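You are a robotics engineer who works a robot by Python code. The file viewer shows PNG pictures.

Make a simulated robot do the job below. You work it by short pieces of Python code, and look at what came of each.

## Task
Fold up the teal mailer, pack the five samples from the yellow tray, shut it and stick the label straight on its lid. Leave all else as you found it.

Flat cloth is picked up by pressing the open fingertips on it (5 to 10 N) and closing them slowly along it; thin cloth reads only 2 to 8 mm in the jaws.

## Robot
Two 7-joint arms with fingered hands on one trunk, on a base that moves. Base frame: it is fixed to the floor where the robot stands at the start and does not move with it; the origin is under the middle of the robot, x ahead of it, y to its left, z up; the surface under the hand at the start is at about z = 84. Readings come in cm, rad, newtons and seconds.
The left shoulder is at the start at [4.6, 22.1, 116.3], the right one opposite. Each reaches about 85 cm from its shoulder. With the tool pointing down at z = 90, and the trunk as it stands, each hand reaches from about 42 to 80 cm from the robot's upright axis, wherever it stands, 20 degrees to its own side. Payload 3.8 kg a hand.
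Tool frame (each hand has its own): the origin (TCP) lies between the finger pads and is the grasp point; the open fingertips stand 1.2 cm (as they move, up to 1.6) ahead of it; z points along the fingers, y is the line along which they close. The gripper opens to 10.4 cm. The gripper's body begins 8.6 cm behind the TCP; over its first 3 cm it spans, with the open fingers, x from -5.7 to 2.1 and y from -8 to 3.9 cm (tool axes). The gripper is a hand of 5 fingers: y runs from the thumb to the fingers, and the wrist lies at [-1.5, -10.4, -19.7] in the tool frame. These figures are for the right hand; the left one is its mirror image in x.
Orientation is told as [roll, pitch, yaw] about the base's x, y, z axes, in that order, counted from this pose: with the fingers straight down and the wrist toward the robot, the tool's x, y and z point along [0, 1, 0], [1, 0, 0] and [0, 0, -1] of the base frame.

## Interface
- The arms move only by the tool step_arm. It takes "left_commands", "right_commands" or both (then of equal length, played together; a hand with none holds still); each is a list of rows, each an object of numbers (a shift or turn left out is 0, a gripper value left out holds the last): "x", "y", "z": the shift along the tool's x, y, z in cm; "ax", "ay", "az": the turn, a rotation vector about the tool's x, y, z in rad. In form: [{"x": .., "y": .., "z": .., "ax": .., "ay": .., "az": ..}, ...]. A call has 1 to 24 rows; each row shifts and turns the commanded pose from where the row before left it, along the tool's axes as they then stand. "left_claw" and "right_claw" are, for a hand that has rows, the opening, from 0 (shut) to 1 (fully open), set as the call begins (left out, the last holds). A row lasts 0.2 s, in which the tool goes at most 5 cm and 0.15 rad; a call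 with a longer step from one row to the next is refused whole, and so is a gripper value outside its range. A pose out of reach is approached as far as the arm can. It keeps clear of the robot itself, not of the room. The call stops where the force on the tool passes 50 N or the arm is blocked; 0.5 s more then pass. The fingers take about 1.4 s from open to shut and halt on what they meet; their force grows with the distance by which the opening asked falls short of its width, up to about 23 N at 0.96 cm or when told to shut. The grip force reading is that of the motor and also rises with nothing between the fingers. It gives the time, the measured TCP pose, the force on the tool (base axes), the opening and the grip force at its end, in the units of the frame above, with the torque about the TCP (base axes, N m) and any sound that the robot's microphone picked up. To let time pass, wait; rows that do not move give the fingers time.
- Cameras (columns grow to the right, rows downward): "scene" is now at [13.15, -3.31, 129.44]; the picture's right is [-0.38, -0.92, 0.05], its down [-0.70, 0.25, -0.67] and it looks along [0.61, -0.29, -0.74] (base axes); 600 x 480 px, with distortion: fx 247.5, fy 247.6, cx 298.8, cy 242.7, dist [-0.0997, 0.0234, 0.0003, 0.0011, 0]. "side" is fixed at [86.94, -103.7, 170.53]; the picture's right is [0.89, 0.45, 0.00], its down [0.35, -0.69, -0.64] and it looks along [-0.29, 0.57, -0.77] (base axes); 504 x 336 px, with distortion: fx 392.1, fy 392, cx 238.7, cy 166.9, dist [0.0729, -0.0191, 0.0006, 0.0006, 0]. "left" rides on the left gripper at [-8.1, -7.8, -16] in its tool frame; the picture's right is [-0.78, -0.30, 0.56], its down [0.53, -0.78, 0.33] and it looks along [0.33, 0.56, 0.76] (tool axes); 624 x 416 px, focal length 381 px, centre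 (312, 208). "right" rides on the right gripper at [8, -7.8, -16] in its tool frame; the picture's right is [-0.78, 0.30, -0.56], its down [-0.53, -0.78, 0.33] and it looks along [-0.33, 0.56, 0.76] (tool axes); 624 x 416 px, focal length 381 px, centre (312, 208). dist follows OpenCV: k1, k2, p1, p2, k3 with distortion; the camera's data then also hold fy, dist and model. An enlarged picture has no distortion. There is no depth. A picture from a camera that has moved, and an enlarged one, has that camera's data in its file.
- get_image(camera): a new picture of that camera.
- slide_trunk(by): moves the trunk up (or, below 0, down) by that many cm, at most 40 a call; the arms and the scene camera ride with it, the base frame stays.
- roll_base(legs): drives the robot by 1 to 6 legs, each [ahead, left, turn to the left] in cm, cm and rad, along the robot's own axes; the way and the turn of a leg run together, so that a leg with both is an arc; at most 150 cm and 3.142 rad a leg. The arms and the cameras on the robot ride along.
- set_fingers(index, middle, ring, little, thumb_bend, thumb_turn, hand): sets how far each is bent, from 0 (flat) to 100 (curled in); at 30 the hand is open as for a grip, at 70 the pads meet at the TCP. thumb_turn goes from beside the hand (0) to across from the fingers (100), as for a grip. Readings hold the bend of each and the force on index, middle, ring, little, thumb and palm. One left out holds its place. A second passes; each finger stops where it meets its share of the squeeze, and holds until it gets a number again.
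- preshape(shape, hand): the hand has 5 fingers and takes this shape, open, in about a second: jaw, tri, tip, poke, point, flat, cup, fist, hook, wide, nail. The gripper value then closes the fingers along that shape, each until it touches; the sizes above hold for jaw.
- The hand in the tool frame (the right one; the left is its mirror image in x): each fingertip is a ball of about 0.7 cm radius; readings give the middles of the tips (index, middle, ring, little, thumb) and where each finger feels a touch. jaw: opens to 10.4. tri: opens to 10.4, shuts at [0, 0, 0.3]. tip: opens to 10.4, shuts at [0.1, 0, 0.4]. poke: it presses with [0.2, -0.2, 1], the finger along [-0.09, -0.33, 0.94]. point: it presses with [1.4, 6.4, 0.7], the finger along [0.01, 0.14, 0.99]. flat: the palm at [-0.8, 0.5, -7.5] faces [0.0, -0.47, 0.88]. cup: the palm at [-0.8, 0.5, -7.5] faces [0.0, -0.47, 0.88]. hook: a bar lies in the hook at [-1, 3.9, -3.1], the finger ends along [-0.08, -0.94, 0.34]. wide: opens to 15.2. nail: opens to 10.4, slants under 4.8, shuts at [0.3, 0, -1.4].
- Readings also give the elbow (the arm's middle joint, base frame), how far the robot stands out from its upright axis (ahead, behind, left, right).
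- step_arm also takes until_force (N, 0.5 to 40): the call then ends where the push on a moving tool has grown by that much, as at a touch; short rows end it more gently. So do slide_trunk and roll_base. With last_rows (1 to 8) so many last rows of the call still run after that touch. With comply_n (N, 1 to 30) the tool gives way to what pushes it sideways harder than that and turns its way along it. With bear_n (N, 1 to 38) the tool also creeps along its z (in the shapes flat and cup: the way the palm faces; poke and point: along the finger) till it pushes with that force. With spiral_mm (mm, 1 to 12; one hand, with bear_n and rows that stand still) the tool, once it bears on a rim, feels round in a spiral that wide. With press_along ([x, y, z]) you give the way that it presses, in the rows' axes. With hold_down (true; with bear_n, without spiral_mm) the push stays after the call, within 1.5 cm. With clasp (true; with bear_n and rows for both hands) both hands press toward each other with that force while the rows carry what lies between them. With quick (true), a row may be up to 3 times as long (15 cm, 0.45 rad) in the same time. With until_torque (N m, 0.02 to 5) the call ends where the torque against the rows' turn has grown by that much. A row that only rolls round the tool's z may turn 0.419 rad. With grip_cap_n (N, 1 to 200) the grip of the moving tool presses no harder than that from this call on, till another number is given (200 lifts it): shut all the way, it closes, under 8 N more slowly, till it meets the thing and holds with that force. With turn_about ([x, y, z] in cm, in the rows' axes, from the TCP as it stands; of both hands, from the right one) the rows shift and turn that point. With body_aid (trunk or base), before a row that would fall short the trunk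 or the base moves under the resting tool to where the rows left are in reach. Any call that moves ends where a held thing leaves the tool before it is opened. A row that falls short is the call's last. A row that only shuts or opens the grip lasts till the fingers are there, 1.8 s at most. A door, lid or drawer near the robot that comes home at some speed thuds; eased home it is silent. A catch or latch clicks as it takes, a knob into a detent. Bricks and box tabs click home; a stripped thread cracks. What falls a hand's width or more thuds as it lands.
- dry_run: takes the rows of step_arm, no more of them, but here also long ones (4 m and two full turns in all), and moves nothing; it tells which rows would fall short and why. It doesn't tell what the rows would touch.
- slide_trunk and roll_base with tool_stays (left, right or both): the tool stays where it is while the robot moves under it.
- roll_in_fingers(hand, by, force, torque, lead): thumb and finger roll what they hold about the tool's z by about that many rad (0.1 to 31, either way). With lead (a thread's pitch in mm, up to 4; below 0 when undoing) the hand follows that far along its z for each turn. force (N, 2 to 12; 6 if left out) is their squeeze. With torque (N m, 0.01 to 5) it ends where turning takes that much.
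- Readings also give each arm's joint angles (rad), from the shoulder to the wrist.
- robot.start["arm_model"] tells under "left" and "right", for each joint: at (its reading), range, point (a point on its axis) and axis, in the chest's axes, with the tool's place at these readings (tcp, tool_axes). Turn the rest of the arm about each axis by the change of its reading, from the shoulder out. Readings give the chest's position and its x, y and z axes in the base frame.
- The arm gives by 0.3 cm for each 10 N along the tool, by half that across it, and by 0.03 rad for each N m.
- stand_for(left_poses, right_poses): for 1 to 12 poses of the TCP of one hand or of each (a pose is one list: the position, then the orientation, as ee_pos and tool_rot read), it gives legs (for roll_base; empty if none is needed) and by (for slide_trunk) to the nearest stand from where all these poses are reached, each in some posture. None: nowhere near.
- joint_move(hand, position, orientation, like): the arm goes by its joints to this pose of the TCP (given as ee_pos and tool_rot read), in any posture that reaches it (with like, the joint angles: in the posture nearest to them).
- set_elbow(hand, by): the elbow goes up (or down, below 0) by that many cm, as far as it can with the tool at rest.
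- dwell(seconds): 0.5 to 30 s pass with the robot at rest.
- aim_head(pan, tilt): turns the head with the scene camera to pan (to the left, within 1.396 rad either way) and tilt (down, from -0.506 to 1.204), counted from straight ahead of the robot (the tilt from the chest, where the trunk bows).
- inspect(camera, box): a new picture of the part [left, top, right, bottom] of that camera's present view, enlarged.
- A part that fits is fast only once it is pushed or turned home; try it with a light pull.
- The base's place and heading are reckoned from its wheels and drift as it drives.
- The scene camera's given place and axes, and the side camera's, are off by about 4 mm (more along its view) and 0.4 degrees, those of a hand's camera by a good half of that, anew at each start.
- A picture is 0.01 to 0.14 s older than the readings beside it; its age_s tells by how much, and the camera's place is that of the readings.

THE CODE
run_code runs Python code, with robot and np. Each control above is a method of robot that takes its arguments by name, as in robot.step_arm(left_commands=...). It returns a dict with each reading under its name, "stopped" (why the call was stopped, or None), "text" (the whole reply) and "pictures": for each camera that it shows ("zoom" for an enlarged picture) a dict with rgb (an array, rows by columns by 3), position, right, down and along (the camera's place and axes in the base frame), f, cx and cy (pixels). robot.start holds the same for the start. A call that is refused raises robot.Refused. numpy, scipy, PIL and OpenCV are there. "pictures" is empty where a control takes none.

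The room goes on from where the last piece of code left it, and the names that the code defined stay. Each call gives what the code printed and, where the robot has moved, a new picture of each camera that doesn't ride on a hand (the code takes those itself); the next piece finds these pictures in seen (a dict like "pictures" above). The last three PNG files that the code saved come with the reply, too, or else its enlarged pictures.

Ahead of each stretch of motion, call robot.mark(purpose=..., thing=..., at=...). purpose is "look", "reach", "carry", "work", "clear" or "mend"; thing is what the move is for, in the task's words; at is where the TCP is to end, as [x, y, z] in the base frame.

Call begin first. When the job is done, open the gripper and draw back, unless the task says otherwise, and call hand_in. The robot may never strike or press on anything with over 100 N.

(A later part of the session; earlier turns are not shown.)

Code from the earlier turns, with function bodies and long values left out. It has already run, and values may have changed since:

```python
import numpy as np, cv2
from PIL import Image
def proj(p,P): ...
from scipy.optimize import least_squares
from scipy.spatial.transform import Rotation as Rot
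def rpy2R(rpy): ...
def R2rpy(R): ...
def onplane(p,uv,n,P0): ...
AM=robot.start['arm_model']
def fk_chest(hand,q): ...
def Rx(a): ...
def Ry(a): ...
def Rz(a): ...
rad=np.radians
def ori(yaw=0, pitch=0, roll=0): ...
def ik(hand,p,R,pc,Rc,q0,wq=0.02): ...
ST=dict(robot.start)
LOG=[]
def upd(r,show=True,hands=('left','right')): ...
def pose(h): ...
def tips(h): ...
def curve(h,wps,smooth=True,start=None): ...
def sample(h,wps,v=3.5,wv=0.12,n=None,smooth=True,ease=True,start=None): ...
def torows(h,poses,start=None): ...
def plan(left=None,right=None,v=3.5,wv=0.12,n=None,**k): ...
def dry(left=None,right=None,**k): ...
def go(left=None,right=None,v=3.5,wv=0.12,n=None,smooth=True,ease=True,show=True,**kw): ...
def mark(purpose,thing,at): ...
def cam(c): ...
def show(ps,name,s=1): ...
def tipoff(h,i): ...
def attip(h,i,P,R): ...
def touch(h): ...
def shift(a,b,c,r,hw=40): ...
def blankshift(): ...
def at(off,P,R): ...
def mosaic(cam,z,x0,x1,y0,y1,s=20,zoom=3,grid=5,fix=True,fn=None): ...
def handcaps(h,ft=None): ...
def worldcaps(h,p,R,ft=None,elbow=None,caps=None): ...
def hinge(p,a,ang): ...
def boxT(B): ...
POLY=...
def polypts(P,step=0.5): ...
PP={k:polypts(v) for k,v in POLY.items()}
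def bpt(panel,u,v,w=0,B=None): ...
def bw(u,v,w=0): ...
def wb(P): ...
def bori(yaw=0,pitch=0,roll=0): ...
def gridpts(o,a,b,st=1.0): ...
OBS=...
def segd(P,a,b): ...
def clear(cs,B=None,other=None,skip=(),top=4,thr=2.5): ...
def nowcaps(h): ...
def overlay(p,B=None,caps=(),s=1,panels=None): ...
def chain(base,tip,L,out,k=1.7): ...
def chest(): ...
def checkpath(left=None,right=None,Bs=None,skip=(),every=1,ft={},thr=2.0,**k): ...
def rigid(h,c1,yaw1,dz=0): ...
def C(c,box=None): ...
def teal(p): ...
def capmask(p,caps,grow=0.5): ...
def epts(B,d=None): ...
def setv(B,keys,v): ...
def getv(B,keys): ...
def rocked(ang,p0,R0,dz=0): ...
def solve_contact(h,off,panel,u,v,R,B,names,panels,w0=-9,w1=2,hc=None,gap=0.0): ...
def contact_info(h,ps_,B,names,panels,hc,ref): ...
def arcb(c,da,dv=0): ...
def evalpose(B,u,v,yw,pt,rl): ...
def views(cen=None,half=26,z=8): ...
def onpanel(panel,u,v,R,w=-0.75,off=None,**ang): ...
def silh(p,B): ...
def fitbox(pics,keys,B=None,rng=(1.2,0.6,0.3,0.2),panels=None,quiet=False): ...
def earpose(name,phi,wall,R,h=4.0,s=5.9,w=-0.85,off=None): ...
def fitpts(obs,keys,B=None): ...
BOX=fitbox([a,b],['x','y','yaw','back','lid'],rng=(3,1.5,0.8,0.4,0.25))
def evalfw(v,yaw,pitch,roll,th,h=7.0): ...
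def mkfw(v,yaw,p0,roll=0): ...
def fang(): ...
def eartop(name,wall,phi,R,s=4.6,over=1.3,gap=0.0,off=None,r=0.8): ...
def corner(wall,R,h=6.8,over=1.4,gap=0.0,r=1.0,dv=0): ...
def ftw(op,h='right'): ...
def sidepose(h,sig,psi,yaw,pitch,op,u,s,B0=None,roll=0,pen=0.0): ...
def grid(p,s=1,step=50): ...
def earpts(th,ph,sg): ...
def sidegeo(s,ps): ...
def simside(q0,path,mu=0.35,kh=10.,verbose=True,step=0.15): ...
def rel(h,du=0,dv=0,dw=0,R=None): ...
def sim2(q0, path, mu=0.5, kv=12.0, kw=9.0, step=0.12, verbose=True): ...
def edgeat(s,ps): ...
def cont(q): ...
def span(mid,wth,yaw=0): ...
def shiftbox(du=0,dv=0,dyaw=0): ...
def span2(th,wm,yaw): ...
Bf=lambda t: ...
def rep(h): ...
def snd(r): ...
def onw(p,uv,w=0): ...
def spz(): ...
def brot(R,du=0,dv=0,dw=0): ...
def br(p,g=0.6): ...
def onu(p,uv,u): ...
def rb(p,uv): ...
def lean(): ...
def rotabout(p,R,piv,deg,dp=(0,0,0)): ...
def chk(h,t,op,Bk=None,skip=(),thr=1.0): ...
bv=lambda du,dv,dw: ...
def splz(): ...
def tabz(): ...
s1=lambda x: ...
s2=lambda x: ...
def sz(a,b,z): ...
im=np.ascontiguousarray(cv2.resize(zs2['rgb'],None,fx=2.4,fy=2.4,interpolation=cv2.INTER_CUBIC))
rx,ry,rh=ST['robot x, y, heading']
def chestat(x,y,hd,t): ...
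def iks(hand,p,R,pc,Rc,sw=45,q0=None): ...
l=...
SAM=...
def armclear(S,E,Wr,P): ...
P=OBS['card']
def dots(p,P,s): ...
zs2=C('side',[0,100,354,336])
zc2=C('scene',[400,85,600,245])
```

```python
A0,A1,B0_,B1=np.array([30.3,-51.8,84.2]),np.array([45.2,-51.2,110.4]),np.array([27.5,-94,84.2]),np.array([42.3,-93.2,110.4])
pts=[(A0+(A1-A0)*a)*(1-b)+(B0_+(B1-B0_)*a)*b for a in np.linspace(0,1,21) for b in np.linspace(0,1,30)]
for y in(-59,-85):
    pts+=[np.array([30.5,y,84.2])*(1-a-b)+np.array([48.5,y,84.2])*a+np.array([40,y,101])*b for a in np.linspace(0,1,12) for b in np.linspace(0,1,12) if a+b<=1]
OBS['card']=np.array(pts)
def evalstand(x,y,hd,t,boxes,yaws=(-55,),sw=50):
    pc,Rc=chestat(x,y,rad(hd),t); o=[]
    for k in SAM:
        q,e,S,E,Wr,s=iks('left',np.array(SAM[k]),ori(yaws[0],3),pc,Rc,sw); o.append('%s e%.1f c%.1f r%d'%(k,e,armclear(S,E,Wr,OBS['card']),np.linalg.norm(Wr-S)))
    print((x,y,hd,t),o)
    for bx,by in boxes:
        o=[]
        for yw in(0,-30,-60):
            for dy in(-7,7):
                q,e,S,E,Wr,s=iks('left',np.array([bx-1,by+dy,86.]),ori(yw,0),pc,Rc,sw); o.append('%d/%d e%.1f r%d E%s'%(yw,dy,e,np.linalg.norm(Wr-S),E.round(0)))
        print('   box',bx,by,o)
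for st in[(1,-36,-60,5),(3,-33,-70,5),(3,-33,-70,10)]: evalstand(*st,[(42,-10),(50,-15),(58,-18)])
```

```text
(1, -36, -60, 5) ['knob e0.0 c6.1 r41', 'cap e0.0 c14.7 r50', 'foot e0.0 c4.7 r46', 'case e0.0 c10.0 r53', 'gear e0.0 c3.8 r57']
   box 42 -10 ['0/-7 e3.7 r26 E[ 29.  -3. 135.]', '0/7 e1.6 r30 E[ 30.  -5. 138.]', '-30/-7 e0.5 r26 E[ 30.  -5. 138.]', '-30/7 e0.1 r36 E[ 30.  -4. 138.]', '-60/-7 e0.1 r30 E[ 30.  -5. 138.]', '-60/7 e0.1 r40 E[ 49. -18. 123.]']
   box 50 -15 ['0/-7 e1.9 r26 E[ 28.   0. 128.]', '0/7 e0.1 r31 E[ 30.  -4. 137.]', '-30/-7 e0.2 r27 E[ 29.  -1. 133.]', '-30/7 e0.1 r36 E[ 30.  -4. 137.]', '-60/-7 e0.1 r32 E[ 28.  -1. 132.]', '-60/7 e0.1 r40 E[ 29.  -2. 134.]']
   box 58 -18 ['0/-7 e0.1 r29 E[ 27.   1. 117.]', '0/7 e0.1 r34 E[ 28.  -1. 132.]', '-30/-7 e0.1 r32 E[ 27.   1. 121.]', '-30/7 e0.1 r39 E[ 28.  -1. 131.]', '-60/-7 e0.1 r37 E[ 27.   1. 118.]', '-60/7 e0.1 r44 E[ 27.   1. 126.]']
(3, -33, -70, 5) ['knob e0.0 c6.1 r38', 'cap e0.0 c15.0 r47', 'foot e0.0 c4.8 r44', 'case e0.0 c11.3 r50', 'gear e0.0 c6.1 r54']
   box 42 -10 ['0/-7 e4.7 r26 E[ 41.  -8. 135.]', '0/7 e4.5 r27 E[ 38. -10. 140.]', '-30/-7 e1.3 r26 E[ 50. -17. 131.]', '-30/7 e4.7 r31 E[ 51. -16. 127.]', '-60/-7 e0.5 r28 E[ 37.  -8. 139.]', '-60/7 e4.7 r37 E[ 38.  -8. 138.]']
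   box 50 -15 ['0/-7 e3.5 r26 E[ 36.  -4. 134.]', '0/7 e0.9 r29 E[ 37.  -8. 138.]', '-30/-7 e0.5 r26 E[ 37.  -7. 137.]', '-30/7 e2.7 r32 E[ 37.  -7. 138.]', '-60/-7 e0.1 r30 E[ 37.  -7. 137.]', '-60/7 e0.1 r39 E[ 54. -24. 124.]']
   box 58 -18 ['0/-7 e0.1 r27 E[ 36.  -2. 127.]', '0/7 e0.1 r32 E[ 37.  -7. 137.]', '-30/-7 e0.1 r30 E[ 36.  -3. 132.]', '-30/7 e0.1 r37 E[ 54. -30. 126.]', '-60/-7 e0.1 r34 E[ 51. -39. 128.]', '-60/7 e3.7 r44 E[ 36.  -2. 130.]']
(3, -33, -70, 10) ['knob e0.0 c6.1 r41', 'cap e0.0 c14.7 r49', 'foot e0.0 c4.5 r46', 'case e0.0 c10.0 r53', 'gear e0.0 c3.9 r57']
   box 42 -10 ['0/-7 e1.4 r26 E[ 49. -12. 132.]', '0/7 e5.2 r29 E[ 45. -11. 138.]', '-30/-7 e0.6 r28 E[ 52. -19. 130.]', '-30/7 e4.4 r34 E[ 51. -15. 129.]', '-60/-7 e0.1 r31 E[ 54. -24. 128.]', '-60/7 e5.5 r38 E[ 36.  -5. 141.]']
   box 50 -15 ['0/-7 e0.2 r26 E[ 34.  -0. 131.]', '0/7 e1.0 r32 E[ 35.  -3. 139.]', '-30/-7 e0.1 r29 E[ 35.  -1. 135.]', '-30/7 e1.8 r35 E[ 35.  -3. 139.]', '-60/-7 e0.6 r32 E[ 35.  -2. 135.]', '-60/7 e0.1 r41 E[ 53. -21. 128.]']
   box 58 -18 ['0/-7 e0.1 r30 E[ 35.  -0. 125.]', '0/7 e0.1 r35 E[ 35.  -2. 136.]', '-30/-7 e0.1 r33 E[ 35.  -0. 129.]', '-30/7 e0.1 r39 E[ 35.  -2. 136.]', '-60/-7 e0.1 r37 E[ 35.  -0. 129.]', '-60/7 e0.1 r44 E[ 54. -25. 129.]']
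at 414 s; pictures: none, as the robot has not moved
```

```python
def cloud(B,keys=('lid','tuck','fL','fR','back','front','sL','sR')):
    T=boxT(B); return np.vstack([(PP[k]@T[k][:3,:3].T+T[k][:3,3])[::3] for k in keys])
def xmax(hd): return max((Rz(rad(hd))@np.array([a,b,0]))[0] for a,b in[(18.5,15.5),(18.5,-15.5),(-18.5,15.5)])
import itertools,time
t0=time.time(); res=[]
for hd,y,t in itertools.product((-35,-45,-55),(-38,-44,-50),(0,5)):
    x=28.1+0.066*(y+5)-xmax(hd)-2.5; pc,Rc=chestat(x,y,rad(hd),t); o={}
    for k in('gear','foot','case'):
        best=None
        for yw in((-40,) if k=='case' else(-55,-75,-95)):
            q,e,S,E,Wr,s=iks('left',np.array(SAM[k]),ori(yw,3),pc,Rc,55); c=armclear(S,E,Wr,OBS['card']); rr_=np.linalg.norm(Wr-S)
            if e<0.2 and rr_<61.3 and(best is None or c>best[0]): best=(round(c,1),yw,round(rr_))
        o[k]=best
    print(hd,round(x,1),y,t,S.round(0),o)
print(time.time()-t0)
```

```text
-35 -0.6 -38 0 [ 16. -22. 116.] {'gear': None, 'foot': (np.float64(7.6), -95, 58), 'case': (np.float64(6.2), -40, 59)}
-35 -0.6 -38 5 [ 15. -22. 122.] {'gear': None, 'foot': (np.float64(5.2), -95, 61), 'case': None}
-35 -1.0 -44 0 [ 15. -28. 116.] {'gear': (np.float64(0.5), -55, 60), 'foot': (np.float64(7.9), -95, 55), 'case': (np.float64(6.8), -40, 56)}
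-35 -1.0 -44 5 [ 14. -28. 122.] {'gear': None, 'foot': (np.float64(6.0), -95, 58), 'case': (np.float64(4.6), -40, 59)}
-35 -1.4 -50 0 [ 15. -34. 116.] {'gear': (np.float64(1.9), -55, 57), 'foot': (np.float64(7.5), -95, 53), 'case': (np.float64(6.5), -40, 53)}
-35 -1.4 -50 5 [ 14. -34. 122.] {'gear': (np.float64(-1.2), -55, 59), 'foot': (np.float64(5.8), -95, 55), 'case': (np.float64(4.6), -40, 56)}
-45 -0.6 -38 0 [ 18. -26. 116.] {'gear': (np.float64(2.2), -55, 60), 'foot': (np.float64(9.1), -95, 54), 'case': (np.float64(8.0), -40, 55)}
-45 -0.6 -38 5 [ 17. -25. 122.] {'gear': None, 'foot': (np.float64(7.4), -95, 57), 'case': (np.float64(6.1), -40, 58)}
-45 -1.0 -44 0 [ 18. -32. 116.] {'gear': (np.float64(4.2), -75, 59), 'foot': (np.float64(8.9), -95, 51), 'case': (np.float64(8.0), -40, 52)}
-45 -1.0 -44 5 [ 17. -31. 122.] {'gear': (np.float64(0.7), -55, 59), 'foot': (np.float64(7.4), -95, 54), 'case': (np.float64(6.3), -40, 55)}
-45 -1.4 -50 0 [ 17. -38. 116.] {'gear': (np.float64(4.6), -75, 56), 'foot': (np.float64(8.2), -95, 49), 'case': (np.float64(7.4), -40, 50)}
-45 -1.4 -50 5 [ 16. -37. 122.] {'gear': (np.float64(1.7), -75, 58), 'foot': (np.float64(6.8), -95, 52), 'case': (np.float64(5.8), -40, 52)}
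-55 0.1 -38 0 [ 21. -29. 116.] {'gear': (np.float64(6.3), -75, 58), 'foot': (np.float64(10.0), -95, 50), 'case': (np.float64(9.3), -40, 51)}
-55 0.1 -38 5 [ 20. -28. 122.] {'gear': (np.float64(2.8), -75, 60), 'foot': (np.float64(8.8), -95, 53), 'case': (np.float64(7.8), -40, 54)}
-55 -0.3 -44 0 [ 20. -35. 116.] {'gear': (np.float64(6.9), -75, 54), 'foot': (np.float64(9.5), -95, 48), 'case': (np.float64(8.8), -40, 48)}
-55 -0.3 -44 5 [ 20. -34. 122.] {'gear': (np.float64(4.2), -75, 57), 'foot': (np.float64(8.3), -95, 50), 'case': (np.float64(7.4), -40, 51)}
-55 -0.7 -50 0 [ 20. -41. 116.] {'gear': (np.float64(6.5), -75, 52), 'foot': (np.float64(8.6), -95, 46), 'case': (np.float64(7.9), -40, 46)}
-55 -0.7 -50 5 [ 19. -40. 122.] {'gear': (np.float64(4.1), -75, 54), 'foot': (np.float64(7.4), -95, 48), 'case': (np.float64(6.6), -40, 49)}
22.29207181930542
at 414 s; pictures: none, as the robot has not moved
```

```python
def chestat(x,y,hd,t):
    dx=np.interp(t,[-10,0,5,12,22],[3.6,0.61,-0.87,-1.9,-1.9]); tilt=np.interp(t,[-10,0,5,12,22],[13,7.1,4.2,1.5,1.5])
    return np.array([x,y,116.69+1.03*t])+Rz(hd)@np.array([dx,0,0]), Rz(hd)@Ry(rad(tilt))
YW={'knob':-55,'cap':-55,'foot':-75,'case':-40,'gear':-70}
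def evalall(st,bx,by,byaw):
    pc,Rc=chestat(st[0],st[1],rad(st[2]),st[3]); Bk=dict(BOX,c=np.array([bx,by,84.35]),yaw=rad(byaw),fL=88,fR=88); CL=cloud(Bk); o=[]
    for k in SAM:
        q,e,S,E,Wr,s=iks('left',np.array(SAM[k]),ori(YW[k],3),pc,Rc,55); o.append('%s e%.1f card%.1f box%.1f'%(k,e,armclear(S,E,Wr,OBS['card']),armclear(S,E,Wr,CL)))
    print(st,(bx,by,byaw),o); o=[]
    for u,v,w in[(-1,6,2),(-1,-6,2),(-3,0,13)]:
        P=Bk['c']+Rz(Bk['yaw'])@np.array([u,v,w])
        q,e,S,E,Wr,s=iks('left',P,ori(byaw,0),pc,Rc,55); o.append('e%.1f r%d sw%d q%s'%(e,np.linalg.norm(Wr-S),s,q.round(1)))
    print('    ',o)
for st in[(-1,-42,-45,0),(-1,-42,-45,-4),(0,-39,-50,-2)]:
    for b in[(54,-20,-10),(58,-26,-20),(60,-20,-15)]: evalall(st,*b)
```

```text
(-1, -42, -45, 0) (54, -20, -10) ['knob e0.0 card6.1 box2.7', 'cap e0.0 card14.3 box-0.5', 'foot e0.0 card7.1 box1.8', 'case e0.0 card8.0 box3.0', 'gear e0.0 card3.7 box7.2']
     ['e0.0 r33 sw54 q[-0.9  0.4  1.2  2.2  1.  -1.1  0.1]', 'e0.0 r27 sw54 q[-0.8  0.5  1.   2.4  0.7 -1.2  0.5]', 'e0.0 r26 sw54 q[-0.9  0.5  1.5  2.5  1.1 -1.4  0.3]']
(-1, -42, -45, 0) (58, -26, -20) ['knob e0.0 card6.1 box2.3', 'cap e0.0 card14.3 box-3.1', 'foot e0.0 card7.1 box3.1', 'case e0.0 card8.0 box3.5', 'gear e0.0 card3.7 box7.2']
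     ['e0.0 r36 sw54 q[-0.8  0.6  1.1  2.1  1.  -1.1  0.1]', 'e0.0 r29 sw54 q[-0.7  0.6  0.8  2.3  0.7 -1.2  0.4]', 'e0.0 r29 sw55 q[-0.8  0.7  1.3  2.3  1.1 -1.4  0.3]']
(-1, -42, -45, 0) (60, -20, -15) ['knob e0.0 card6.1 box6.3', 'cap e0.0 card14.3 box3.1', 'foot e0.0 card7.1 box3.5', 'case e0.0 card8.0 box4.1', 'gear e0.0 card3.7 box10.1']
     ['e0.0 r39 sw54 q[-0.8  0.6  1.2  1.9  1.1 -1.1 -0. ]', 'e0.0 r32 sw54 q[-0.7  0.6  1.   2.2  0.8 -1.2  0.4]', 'e0.0 r32 sw54 q[-0.9  0.7  1.4  2.2  1.2 -1.4  0.2]']
(-1, -42, -45, -4) (54, -20, -10) ['knob e0.0 card6.1 box-0.3', 'cap e0.0 card15.0 box-1.3', 'foot e0.0 card7.9 box-1.1', 'case e0.0 card9.2 box0.0', 'gear e0.0 card6.1 box4.9']
     ['e0.0 r32 sw55 q[-0.9  0.4  1.3  2.2  1.1 -1.2  0.1]', 'e0.9 r26 sw54 q[-0.8  0.5  1.1  2.5  0.9 -1.3  0.5]', 'e0.0 r26 sw54 q[-1.   0.5  1.7  2.4  1.3 -1.4  0.3]']
(-1, -42, -45, -4) (58, -26, -20) ['knob e0.0 card6.1 box2.0', 'cap e0.0 card15.0 box-3.4', 'foot e0.0 card7.9 box-0.2', 'case e0.0 card9.2 box0.3', 'gear e0.0 card6.1 box3.3']
     ['e0.0 r35 sw54 q[-0.8  0.6  1.2  2.1  1.1 -1.2  0.1]', 'e0.0 r27 sw55 q[-0.7  0.7  1.   2.4  0.9 -1.3  0.5]', 'e0.0 r29 sw54 q[-0.9  0.7  1.5  2.3  1.3 -1.4  0.3]']
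(-1, -42, -45, -4) (60, -20, -15) ['knob e0.0 card6.1 box4.4', 'cap e0.0 card15.0 box2.2', 'foot e0.0 card7.9 box0.3', 'case e0.0 card9.2 box0.7', 'gear e0.0 card6.1 box6.3']
     ['e0.0 r38 sw54 q[-0.8  0.6  1.3  2.   1.2 -1.2  0. ]', 'e0.0 r31 sw54 q[-0.8  0.6  1.1  2.3  0.9 -1.3  0.4]', 'e0.0 r32 sw54 q[-0.9  0.7  1.6  2.2  1.3 -1.4  0.2]']
(0, -39, -50, -2) (54, -20, -10) ['knob e0.0 card6.1 box0.0', 'cap e0.0 card15.0 box-2.2', 'foot e0.0 card8.0 box0.4', 'case e0.0 card9.4 box1.5', 'gear e0.0 card6.4 box3.8']
     ['e0.0 r30 sw54 q[-0.9  0.2  1.3  2.3  1.  -1.2  0.1]', 'e1.9 r26 sw54 q[-0.9  0.4  1.1  2.5  0.8 -1.3  0.5]', 'e1.3 r26 sw55 q[-1.   0.4  1.6  2.5  1.3 -1.5  0.3]']
(0, -39, -50, -2) (58, -26, -20) ['knob e0.0 card6.1 box1.7', 'cap e0.0 card15.0 box-3.5', 'foot e0.0 card8.0 box0.6', 'case e0.0 card9.4 box1.4', 'gear e0.0 card6.4 box4.3']
     ['e0.0 r33 sw54 q[-0.8  0.5  1.2  2.2  1.  -1.2  0.1]', 'e0.0 r26 sw54 q[-0.8  0.6  1.   2.5  0.7 -1.3  0.5]', 'e0.0 r27 sw54 q[-0.9  0.6  1.5  2.4  1.2 -1.4  0.4]']
(0, -39, -50, -2) (60, -20, -15) ['knob e0.0 card6.1 box4.2', 'cap e0.0 card15.0 box1.8', 'foot e0.0 card8.0 box0.9', 'case e0.0 card9.4 box1.5', 'gear e0.0 card6.4 box6.7']
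     ['e0.0 r36 sw54 q[-0.8  0.5  1.3  2.1  1.1 -1.2  0. ]', 'e0.0 r29 sw54 q[-0.8  0.5  1.1  2.3  0.8 -1.2  0.4]', 'e0.0 r30 sw54 q[-0.9  0.6  1.5  2.3  1.2 -1.4  0.3]']
at 414 s; pictures: none, as the robot has not moved
```

```python
def flappose(h,phi,yaw,pitch,op,a,d,back,B0=None,roll=0,tip=0):
    k='R' if h=='right' else 'L'; sg=-1 if h=='right' else 1
    B=dict(B0 or BOX,**{'f'+k:phi,'back':back}); R=bori(-sg*yaw,pitch,-sg*roll); ft=ftw(op,h); hc=[c for c in handcaps(h,ft) if c[0][0]=='f' and c[0][1] in '0123']
    T=boxT(B)['f'+k]; P=PP['f'+k]@T[:3,:3].T+T[:3,3]
    for w in np.arange(-5,0,0.05):
        p=bpt('f'+k,16.6+a,sg*(11.7+d),w,B)-R@ft[tip]
        dd=[(segd(P,p+R@x,p+R@y).min()-r-0.15,n) for n,x,y,r in hc]
        if min(dd)[0]<=0: break
    return (p,R),B,min(dd)[1],w
pics=views()+[C('left'),C('right')]
B=fitbox(pics,['x','y','yaw','back','fL','fR']); BOX.update({k:B[k] for k in('c','yaw','back','fL','fR')})
OPF=5.0
seqF=[(0,90,45,OPF,7.0,5.4,84),(0,90,45,OPF,7.0,5.4,91),(25,90,45,OPF,7.2,5.4,91),(50,88,45,OPF,7.4,5.4,91),(80,80,45,OPF,7.8,5.4,90),(110,56,45,OPF,8.2,5.4,86),(140,28,45,OPF,8.5,5.4,84),(168,3,45,OPF,8.5,5.4,84)]
FL=[]
for a in seqF:
    t,Bk,who,w=flappose('left',*a); FL.append((t,Bk)); print(a[0],who,round(w,2),end=' '); chk('left',t,OPF,Bk,skip=('fL',),thr=1.5)
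```

```text
{'x': 29.7, 'y': -14.25, 'yaw': -0.1, 'back': 84.73, 'fL': -0.71, 'fR': 18.8} n 476 med 0.087
0 f0a -1.9 [12.5 19.6 12.9] op 5.0 idx [11.9 17.1 14.9] th [12.5 21.8 10.4] [] ik 0.85 [ 1.26  0.37 -0.66  0.19  2.16 -1.69 -1.82]
0 f0a -1.45 [10.2 19.6 13.2] op 5.0 idx [ 9.6 17.1 15.2] th [10.2 21.8 10.7] [] ik 0.0 [ 1.06  0.44 -0.38  0.54  1.98 -1.67 -1.66]
25 f0b -1.0 [ 7.4 19.5 13.4] op 5.0 idx [ 6.8 17.  15.4] th [ 7.4 21.7 10.8] [] ik 0.0 [ 0.86  0.52 -0.32  0.88  2.02 -1.61 -1.53]
50 f0c -0.95 [ 5.1 18.4 13.5] op 5.0 idx [ 4.6 15.9 15.5] th [ 5.  20.6 11. ] [] ik 0.0 [ 0.7   0.55 -0.25  1.13  2.02 -1.52 -1.44]
80 f0c -0.95 [ 3.4 16.2 14. ] op 5.0 idx [ 3.2 13.6 16. ] th [ 3.  18.3 11.5] [] ik 0.0 [ 0.5   0.62 -0.22  1.44  2.02 -1.26 -1.32]
110 f0c -0.95 [ 3.3 13.2 14.7] op 5.0 idx [ 4.2 10.7 16.7] th [ 2.  15.  12.2] [] ik 0.0 [ 0.28  0.83 -0.34  1.88  1.85 -0.53 -0.98]
140 f0c -0.9 [ 4.1  9.9 15. ] op 5.0 idx [ 6.   8.1 17. ] th [ 2.2 10.9 12.5] [] ik 0.0 [ 0.03  0.06 -0.11  2.14  0.49 -0.71 -0.37]
168 f0c -0.9 [ 5.7  7.3 14.8] op 5.0 idx [ 8.2  6.6 16.8] th [ 3.5  7.4 12.3] [(1.2, 'f1c', 'lid')] ik 0.0 [ 0.1   0.02 -0.44  2.05 -0.66 -0.79  0.6 ]
at 414 s; pictures: 1420_zoom.png, 1422_zoom.png
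```

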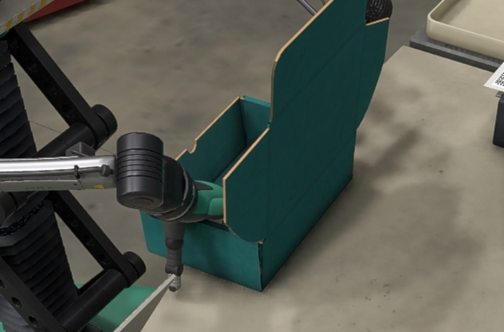

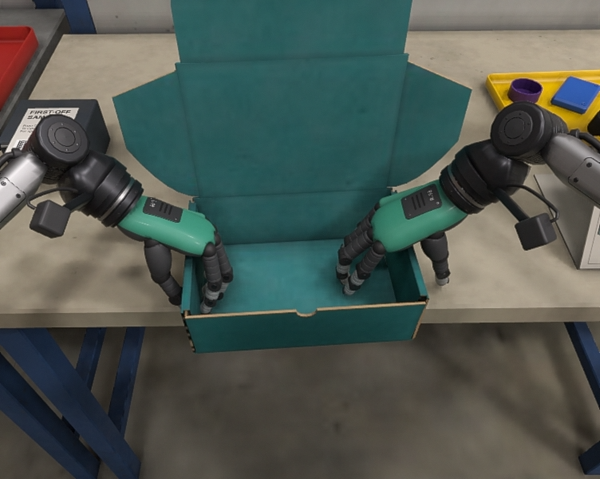

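```python
seqF=[(0,68,38,OPF,6.8,5.4,84),(0,68,38,OPF,6.8,5.4,91),(25,67,38,OPF,7.0,5.4,91),(50,64,36,OPF,7.3,5.4,91),(80,58,34,OPF,7.6,5.4,90),(110,42,34,OPF,8.0,5.4,86),(140,22,35,OPF,8.2,5.4,84),(168,3,37,OPF,8.2,5.4,84)]
FL=[]
for a in seqF:
    t,Bk,who,w=flappose('left',*a); FL.append((t,Bk)); print(a[0],who,round(w,2),end=' '); chk('left',t,OPF,Bk,skip=('fL',),thr=1.5)
t0=FL[0][0]
WA=[(bw(-3.0,12.5,7),bori(-88,5,-10)),(bw(-2.0,14.5,12),bori(-82,14,-4)),(bw(4,23.5,14),bori(-72,30)),(t0[0]+bv(-0.5,4.5,0),t0[1]),(t0[0]+bv(0.7,0.3,0),t0[1])]
checkpath(left=WA,v=3.0,thr=1.2,ft={'left':ftw(OPF,'left')},skip=('base','table'))
print(ST['left_force'])
```

```text
0 f0a -3.0 [12.5 19.9 12.9] op 5.0 idx [13.  17.1 14.6] th [11.6 22.1 10.7] [] ik 0.0 [ 0.76  0.64 -0.4   1.15  1.96 -1.13 -1.3 ]
0 f0a -2.45 [10.1 19.9 13.3] op 5.0 idx [10.6 17.1 15. ] th [ 9.2 22.1 11.1] [] ik 0.0 [ 0.67  0.71 -0.38  1.3   1.98 -1.08 -1.25]
25 f0a -1.45 [ 6.6 20.  13.5] op 5.0 idx [ 7.2 17.2 15.2] th [ 5.7 22.2 11.3] [] ik 0.0 [ 0.5   0.76 -0.29  1.5   1.96 -1.03 -1.18]
50 f0b -1.05 [ 4.  18.8 13.8] op 5.0 idx [ 4.7 16.  15.4] th [ 2.9 21.  11.7] [] ik 0.0 [ 0.41  0.9  -0.34  1.71  1.97 -0.84 -1.07]
80 f0b -1.0 [ 2.3 16.4 14.3] op 5.0 idx [ 3.3 13.6 15.8] th [ 0.9 18.6 12.2] [] ik 0.0 [ 0.32  0.91 -0.3   1.9   1.7  -0.72 -0.77]
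110 f0c -0.9 [ 2.4 13.1 15. ] op 5.0 idx [ 4.2 10.7 16.5] th [ 0.5 14.8 13. ] [] ik 0.0 [ 0.29  0.86 -0.36  2.1   0.93 -0.61 -0.01]
140 f0c -0.95 [ 3.5  9.8 15.2] op 5.0 idx [ 5.9  8.2 16.7] th [ 1.2 10.7 13.1] [] ik 0.0 [ 0.34  0.65 -0.54  2.19  0.1  -0.88  0.64]
168 f0c -0.95 [ 5.3  7.4 14.9] op 5.0 idx [ 8.1  6.6 16.5] th [ 2.9  7.5 12.7] [(1.2, 'f1b', 'lid')] ik 0.0 [ 0.33  0.27 -0.61  2.07 -0.45 -1.12  0.77]
0 left [(1.1, 'palm2', 'iL'), (1.1, 'palm2', 'pL')]
13 left [(0.9, 'f0a', 'fL')]
[-1.8, 3.6, 27.5]
at 414 s; pictures: none, as the robot has not moved
```

```python
seqF=[(0,78,44,9,7.0,5.6,84),(0,78,44,9,7.0,5.6,91),(25,75,44,9,7.2,5.6,91),(50,70,42,9,7.5,5.5,91),(80,60,36,4.5,7.8,5.4,90),(110,42,35,4.5,8.0,5.4,86),(140,22,36,4.5,8.2,5.4,84),(168,3,38,4.5,8.2,5.4,84)]
FL=[]
for a in seqF:
    t,Bk,who,w=flappose('left',*a); FL.append((t,Bk)); print(a[0],who,round(w,2),end=' '); chk('left',t,a[3],Bk,skip=('fL',),thr=1.5)
t0=FL[0][0]
WA=[(bw(-3.0,12.6,7.5),bori(-88,4,-10)),(bw(-2.5,15,12.3),bori(-85,10,-4)),(bw(3,25,13),bori(-80,32)),(t0[0]+bv(-0.6,4.2,0),t0[1]),(t0[0]+bv(0.7,0.2,0),t0[1])]
checkpath(left=WA,v=3.0,thr=1.2,ft={'left':ftw(9,'left')},skip=('base','table'))
```

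```text
0 f0b -1.9 [11.6 21.3 11.5] op 9 idx [11.9 17.3 14.9] th [10.9 24.9  7.7] [] ik 0.0 [ 0.87  0.53 -0.35  0.81  2.03 -1.43 -1.56]
0 f0b -1.7 [ 9.6 21.3 11.8] op 9 idx [ 9.8 17.3 15.2] th [ 8.8 24.9  8. ] [] ik 0.0 [ 0.75  0.58 -0.3   0.99  2.03 -1.39 -1.5 ]
25 f0b -1.0 [ 6.2 21.2 12. ] op 9 idx [ 6.7 17.2 15.4] th [ 5.3 24.7  8.2] [] ik 0.0 [ 0.56  0.71 -0.3   1.28  2.14 -1.22 -1.43]
50 f0c -0.9 [ 3.7 20.  12.4] op 9 idx [ 4.5 15.9 15.6] th [ 2.4 23.5  8.7] [] ik 0.0 [ 0.39  0.81 -0.27  1.55  2.13 -1.02 -1.32]
80 f0b -1.0 [ 2.5 16.2 14.6] op 4.5 idx [ 3.3 13.6 16. ] th [ 1.3 18.2 12.6] [] ik 0.0 [ 0.32  0.88 -0.29  1.86  1.77 -0.75 -0.87]
110 f0b -0.95 [ 2.6 12.9 15.1] op 4.5 idx [ 4.1 10.7 16.5] th [ 0.9 14.5 13.2] [] ik 0.0 [ 0.25  0.8  -0.32  2.1   0.94 -0.63 -0.07]
140 f0c -0.95 [ 3.8  9.7 15.3] op 4.5 idx [ 5.9  8.2 16.7] th [ 1.6 10.6 13.3] [] ik 0.0 [ 0.34  0.64 -0.54  2.18  0.08 -0.86  0.65]
168 f0c -0.95 [ 5.6  7.3 15. ] op 4.5 idx [ 8.1  6.6 16.5] th [ 3.3  7.5 12.9] [(1.1, 'f1b', 'lid')] ik 0.0 [ 0.4   0.36 -0.69  2.07 -0.44 -1.14  0.88]
0 left [(1.1, 'palm2', 'pL'), (1.2, 'palm2', 'iL')]
13 left [(0.9, 'f0b', 'fL')]
at 414 s; pictures: none, as the robot has not moved
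```

```python
def gof(h,W,start=None,v=3.0,wv=0.12,n=None,ease=True,**kw):
    PS,RW=plan(W if h=='left' else None,W if h=='right' else None,v,wv,n,ease=ease)
    rows=torows(h,PS[h],start=start); assert len(rows)<=24
    r=upd(robot.step_arm(**{h+'_commands':rows},**kw),hands=(h,))
    e=pose(h)[0]-PS[h][-1][0]
    if np.linalg.norm(e)>0.3: print('  off target',e.round(2))
    return r
p,R=pose('right'); dn=(R.T@np.array([0,0,-1.])).round(3).tolist()
mark('work','teal mailer: hold it down',p)
r=upd(robot.step_arm(right_commands=[{}]*3,bear_n=28,press_along=dn,hold_down=True),hands=('right',))
p,R=pose('left'); cmd=(p+bv(-0.25,0.35,-1.5),bori(-89,4,-19))
mark('reach','teal mailer: left lid flap',WA[-1][0])
r=gof('left',WA,start=cmd,v=3.0,left_claw=0.58,grip_cap_n=200); rep('left'); print([wb(t).round(1).tolist() for t in tips('left')],ST['right_force'])
pics=views(bw(3,5,10))+[C('left'),C('right')]
B=fitbox(pics,['x','y','yaw','back','fL'])
show([overlay(pics[0],B),overlay(pics[1],B)],'c.png',s=1.2); show([pics[2],pics[3]],'b.png',s=1.2)
```

```text
t 414.9 stopped: None {'left_mean force': [-0.46, 3.72, 28.12], 'left_touch': [[-0.6, 0.16, 0.2], [1.08, 0.24, 0.17], [2.81, 0.26, -0.07], None, [-0.23, -0.71, 0.33]], 'right_mean force': [1.87, -2.96, 21.89], 'right_still pressing with': 28, 'right_touch': [None, [-0.66, 6.16, 1.02], None, None, None], "right joints allow a turn about the tool's z of": [3.142, -1.92]}
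  right [29.01, -26.22, 85.41] [-1.1  1.  88.6] F [1.3, -4.0, 25.9] w 9.93 ff [0.0, 26.4, 0.0, 0.0, 0.1, 0.1] elb [  0. -49. 106.]
t 418.9 stopped: None {'right_still pressing with': 28, 'right_touch': [None, [-0.79, 6.18, 1.09], None, None, None], "left joints allow a turn about the tool's z of": [0.175, -3.84]}
  left [42.23, 6.9, 95.56] [ -0.1 -44.6 -79.4] F [0.3, 0.5, -0.2] w 9.06 ff [0.1, 0.1, 0.1, 0.0, 0.1, 0.1] elb [  8.  23. 107.]
  off target [ 0.15 -0.33 -0.32]
left tcp [12.49 21.17 11.21] touch [[11.95, 20.81, 11.18], [13.61, 21.08, 11.26], [15.28, 21.55, 11.44], None, [12.21, 21.4, 10.48]] F [0.3, 0.5, -0.2] [0.1, 0.1, 0.1, 0.0, 0.1, 0.1]
[[12.7, 17.2, 14.6], [14.4, 17.5, 14.5], [16.0, 18.0, 14.8], [17.2, 19.4, 16.0], [11.8, 24.5, 7.3]] [-3.4, -4.6, 29.9]
{'x': 29.71, 'y': -14.18, 'yaw': 0.22, 'back': 84.79, 'fL': -1.05} n 629 med 0.126
at 419 s; pictures: scene, side, c.png, b.png
```

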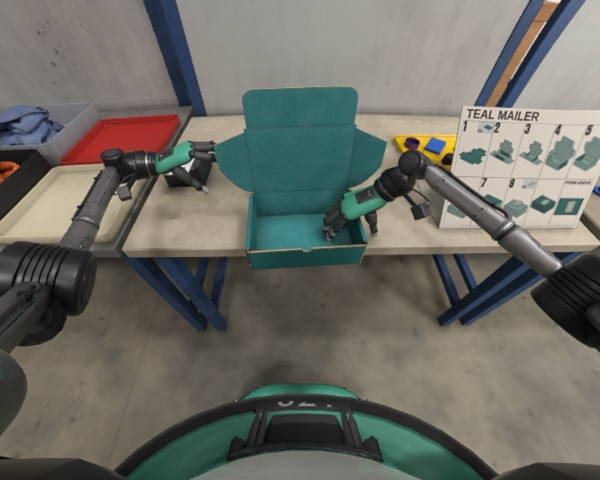

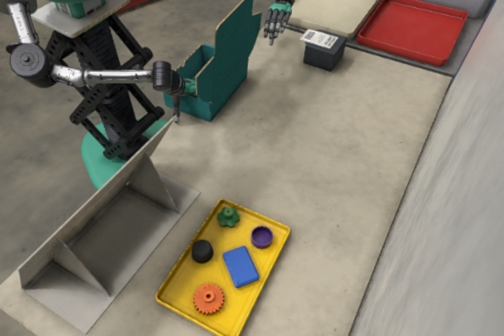

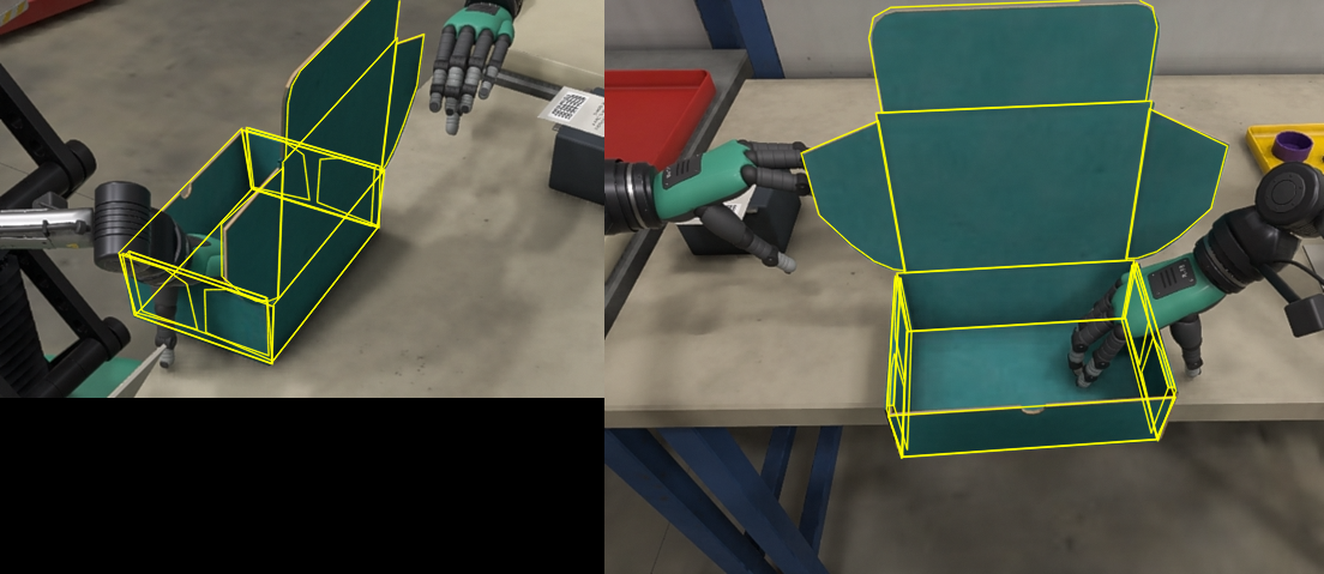

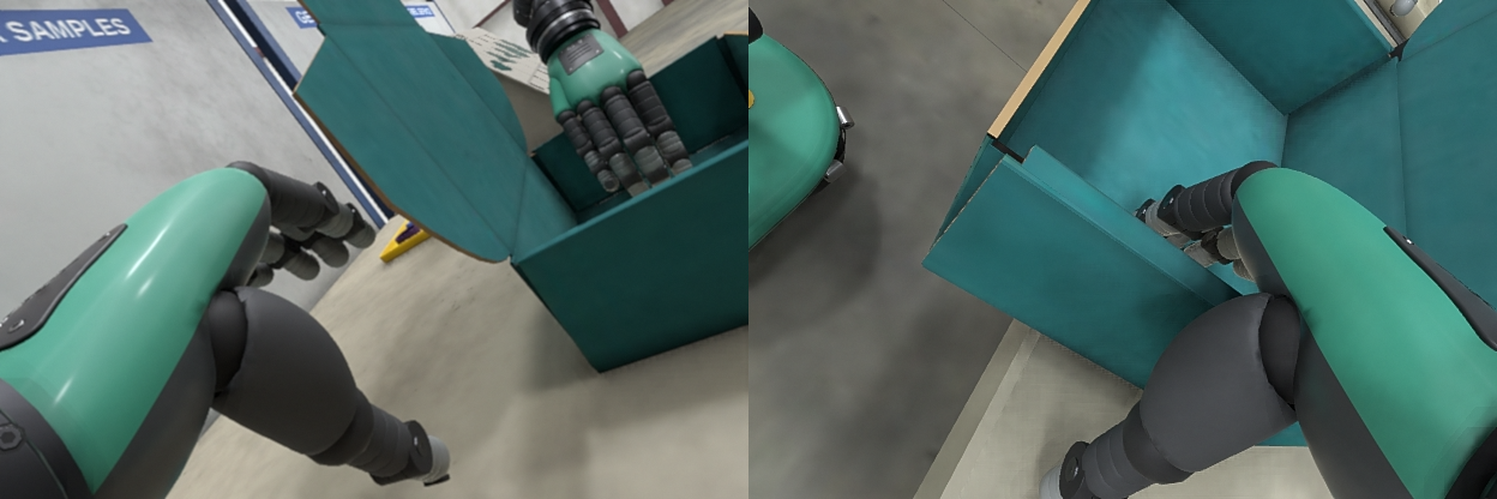

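```python
BOX.update({k:B[k] for k in('c','yaw','back')})
seqF=[(0,78,44,9,6.6,5.6,90),(25,75,44,9,6.9,5.6,91),(50,70,42,9,7.3,5.5,91)]
WF=[flappose('left',*a)[0] for a in seqF]
mark('work','teal mailer: crease left lid flap',WF[-1][0])
r=go(left=WF,v=1.4); rep('left'); print(ST['right_force'])
pics=views(bw(3,5,10))+[C('left'),C('right')]
B=fitbox(pics,['x','y','yaw','back','lid','fL'],B=dict(BOX,fL=45,back=91))
show([overlay(pics[0],B),overlay(pics[1],B)],'c.png',s=1.2); show([pics[2],pics[3]],'b.png',s=1.2)
```

```text
t 421.0 stopped: None {'left_touch': [[-0.97, 5.47, 0.97], None, None, None, None], 'right_still pressing with': 28, 'right_touch': [None, [-0.83, 6.07, 1.09], None, None, None], "left joints allow a turn about the tool's z of": [2.094, -0.698]}
  left [33.34, 5.93, 96.45] [  0.  -42.1 -69.6] F [3.1, 3.0, -1.1] w 8.89 ff [3.1, 0.0, 0.1, 0.1, 0.1, 0.1] elb [ -5.  30. 101.]
left tcp [ 3.71 20.1  12.1 ] touch [[4.42, 15.34, 15.04], None, None, None, None] F [3.1, 3.0, -1.1] [3.1, 0.0, 0.1, 0.1, 0.1, 0.1]
[-3.7, -4.6, 29.7]
{'x': 29.74, 'y': -14.11, 'yaw': 0.18, 'back': 89.65, 'lid': 10.21, 'fL': 42.11} n 564 med 0.092
at 421 s; pictures: scene, side, c.png, b.png
```

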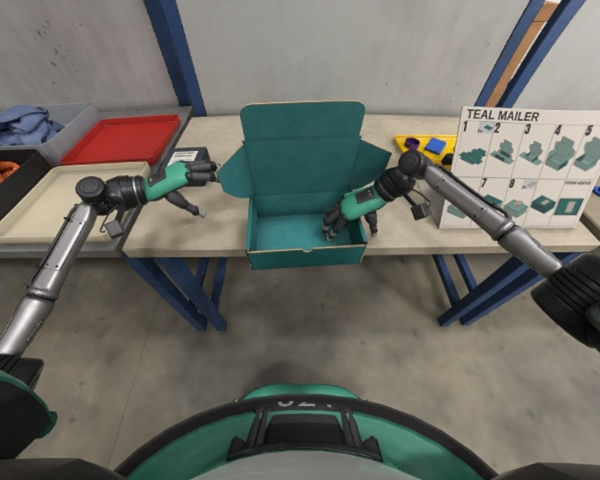

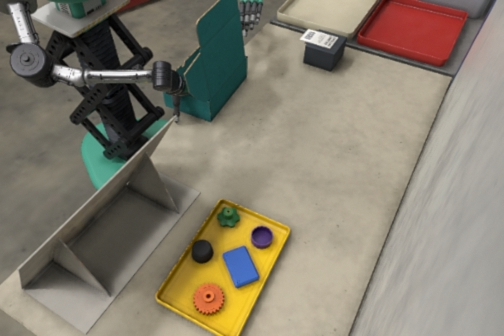

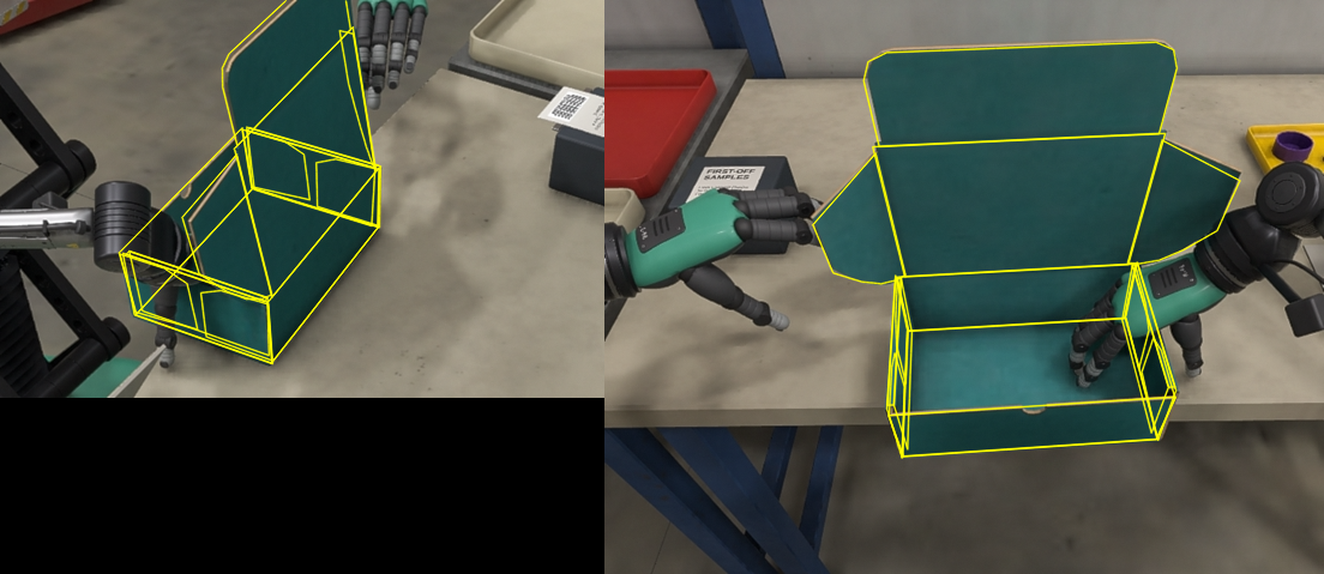

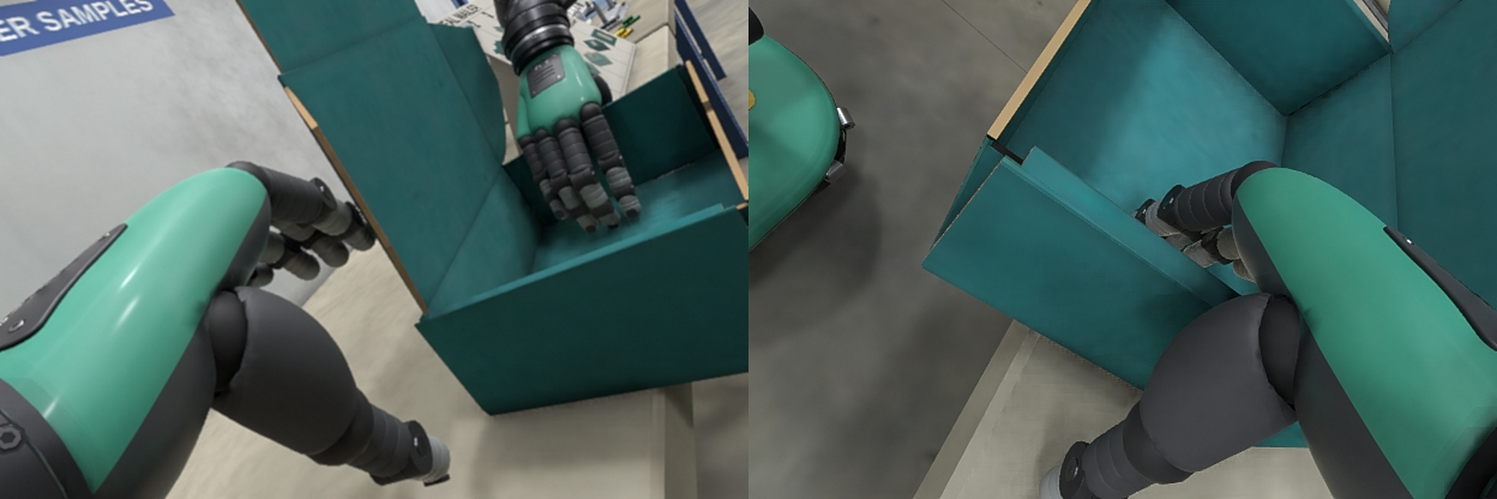

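```python
import inspect as _i, time
V=views(half=30,z=14)
show([overlay(p,B) for p in V],'a.png',1)
show([C('side'),C('scene')],'b.png',1.3)
show([C('left'),C('right')],'c.png',1)
rep('left');rep('right')
print(POLY)
```

```text
left tcp [ 3.71 20.1  12.1 ] touch [[4.42, 15.34, 15.04], None, None, None, None] F [3.1, 3.0, -1.1] [3.1, 0.0, 0.1, 0.1, 0.1, 0.1]
right tcp [ -0.72 -12.01   1.07] touch [None, [0.22, -5.96, -0.03], None, None, None] F [-3.7, -4.6, 29.7] [0.0, 29.1, 0.0, 0.1, 0.1, 0.0]
{'base': [(-8.4, -12.75), (8.4, -12.75), (8.4, 12.75), (-8.4, 12.75)], 'front': [(-8.4, -12.62), (-8.4, 12.62), (-16.55, 12.62), (-16.55, -12.62)], 'back': [(8.4, -12.62), (16.6, -12.62), (16.6, 12.62), (8.4, 12.62)], 'lid': [(16.6, -11.8), (33.05, -11.8), (33.05, 11.8), (16.6, 11.8)], 'tuck': [(33.05, -11.3), (38.7, -11.3), (40.1, -10.7), (40.7, -9.3), (40.7, 9.3), (40.1, 10.7), (38.7, 11.3), (33.05, 11.3)], 'efL': [(-8.7, 12.62), (-8.7, 20.55), (-14.75, 20.55), (-16.0, 18.05), (-16.35, 12.62)], 'ebL': [(8.7, 12.62), (8.7, 20.55), (14.75, 20.55), (16.0, 18.05), (16.35, 12.62)], 'sL': [(-8.55, 12.75), (8.55, 12.75), (8.55, 21.07), (-8.55, 21.07)], 'pL': [(-8.15, 21.07), (8.15, 21.07), (8.15, 21.65), (-8.15, 21.65)], 'iL': [(-8.15, 21.65), (8.15, 21.65), (7.82, 29.6), (-7.82, 29.6)], 'fL': [(16.85, 11.7), (17.1, 12.9), (18.2, 14.7), (20.3, 16.6), (23.75, 18.93), (29.85, 18.93), (32.4, 11.7)], 'efR': [(-8.7, -12.62), (-8.7, -20.55), (-14.75, -20.55), (-16.0, -18.05), (-16.35, -12.62)], 'ebR': [(8.7, -12.62), (8.7, -20.55), (14.75, -20.55), (16.0, -18.05), (16.35, -12.62)], 'sR': [(-8.55, -12.75), (8.55, -12.75), (8.55, -21.07), (-8.55, -21.07)], 'pR': [(-8.15, -21.07), (8.15, -21.07), (8.15, -21.65), (-8.15, -21.65)], 'iR': [(-8.15, -21.65), (8.15, -21.65), (7.82, -29.6), (-7.82,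 -29.6)], 'fR': [(16.85, -11.7), (17.1, -12.9), (18.2, -14.7), (20.3, -16.6), (23.75, -18.93), (29.85, -18.93), (32.4, -11.7)]}
at 421 s; pictures: a.png, b.png, c.png
```

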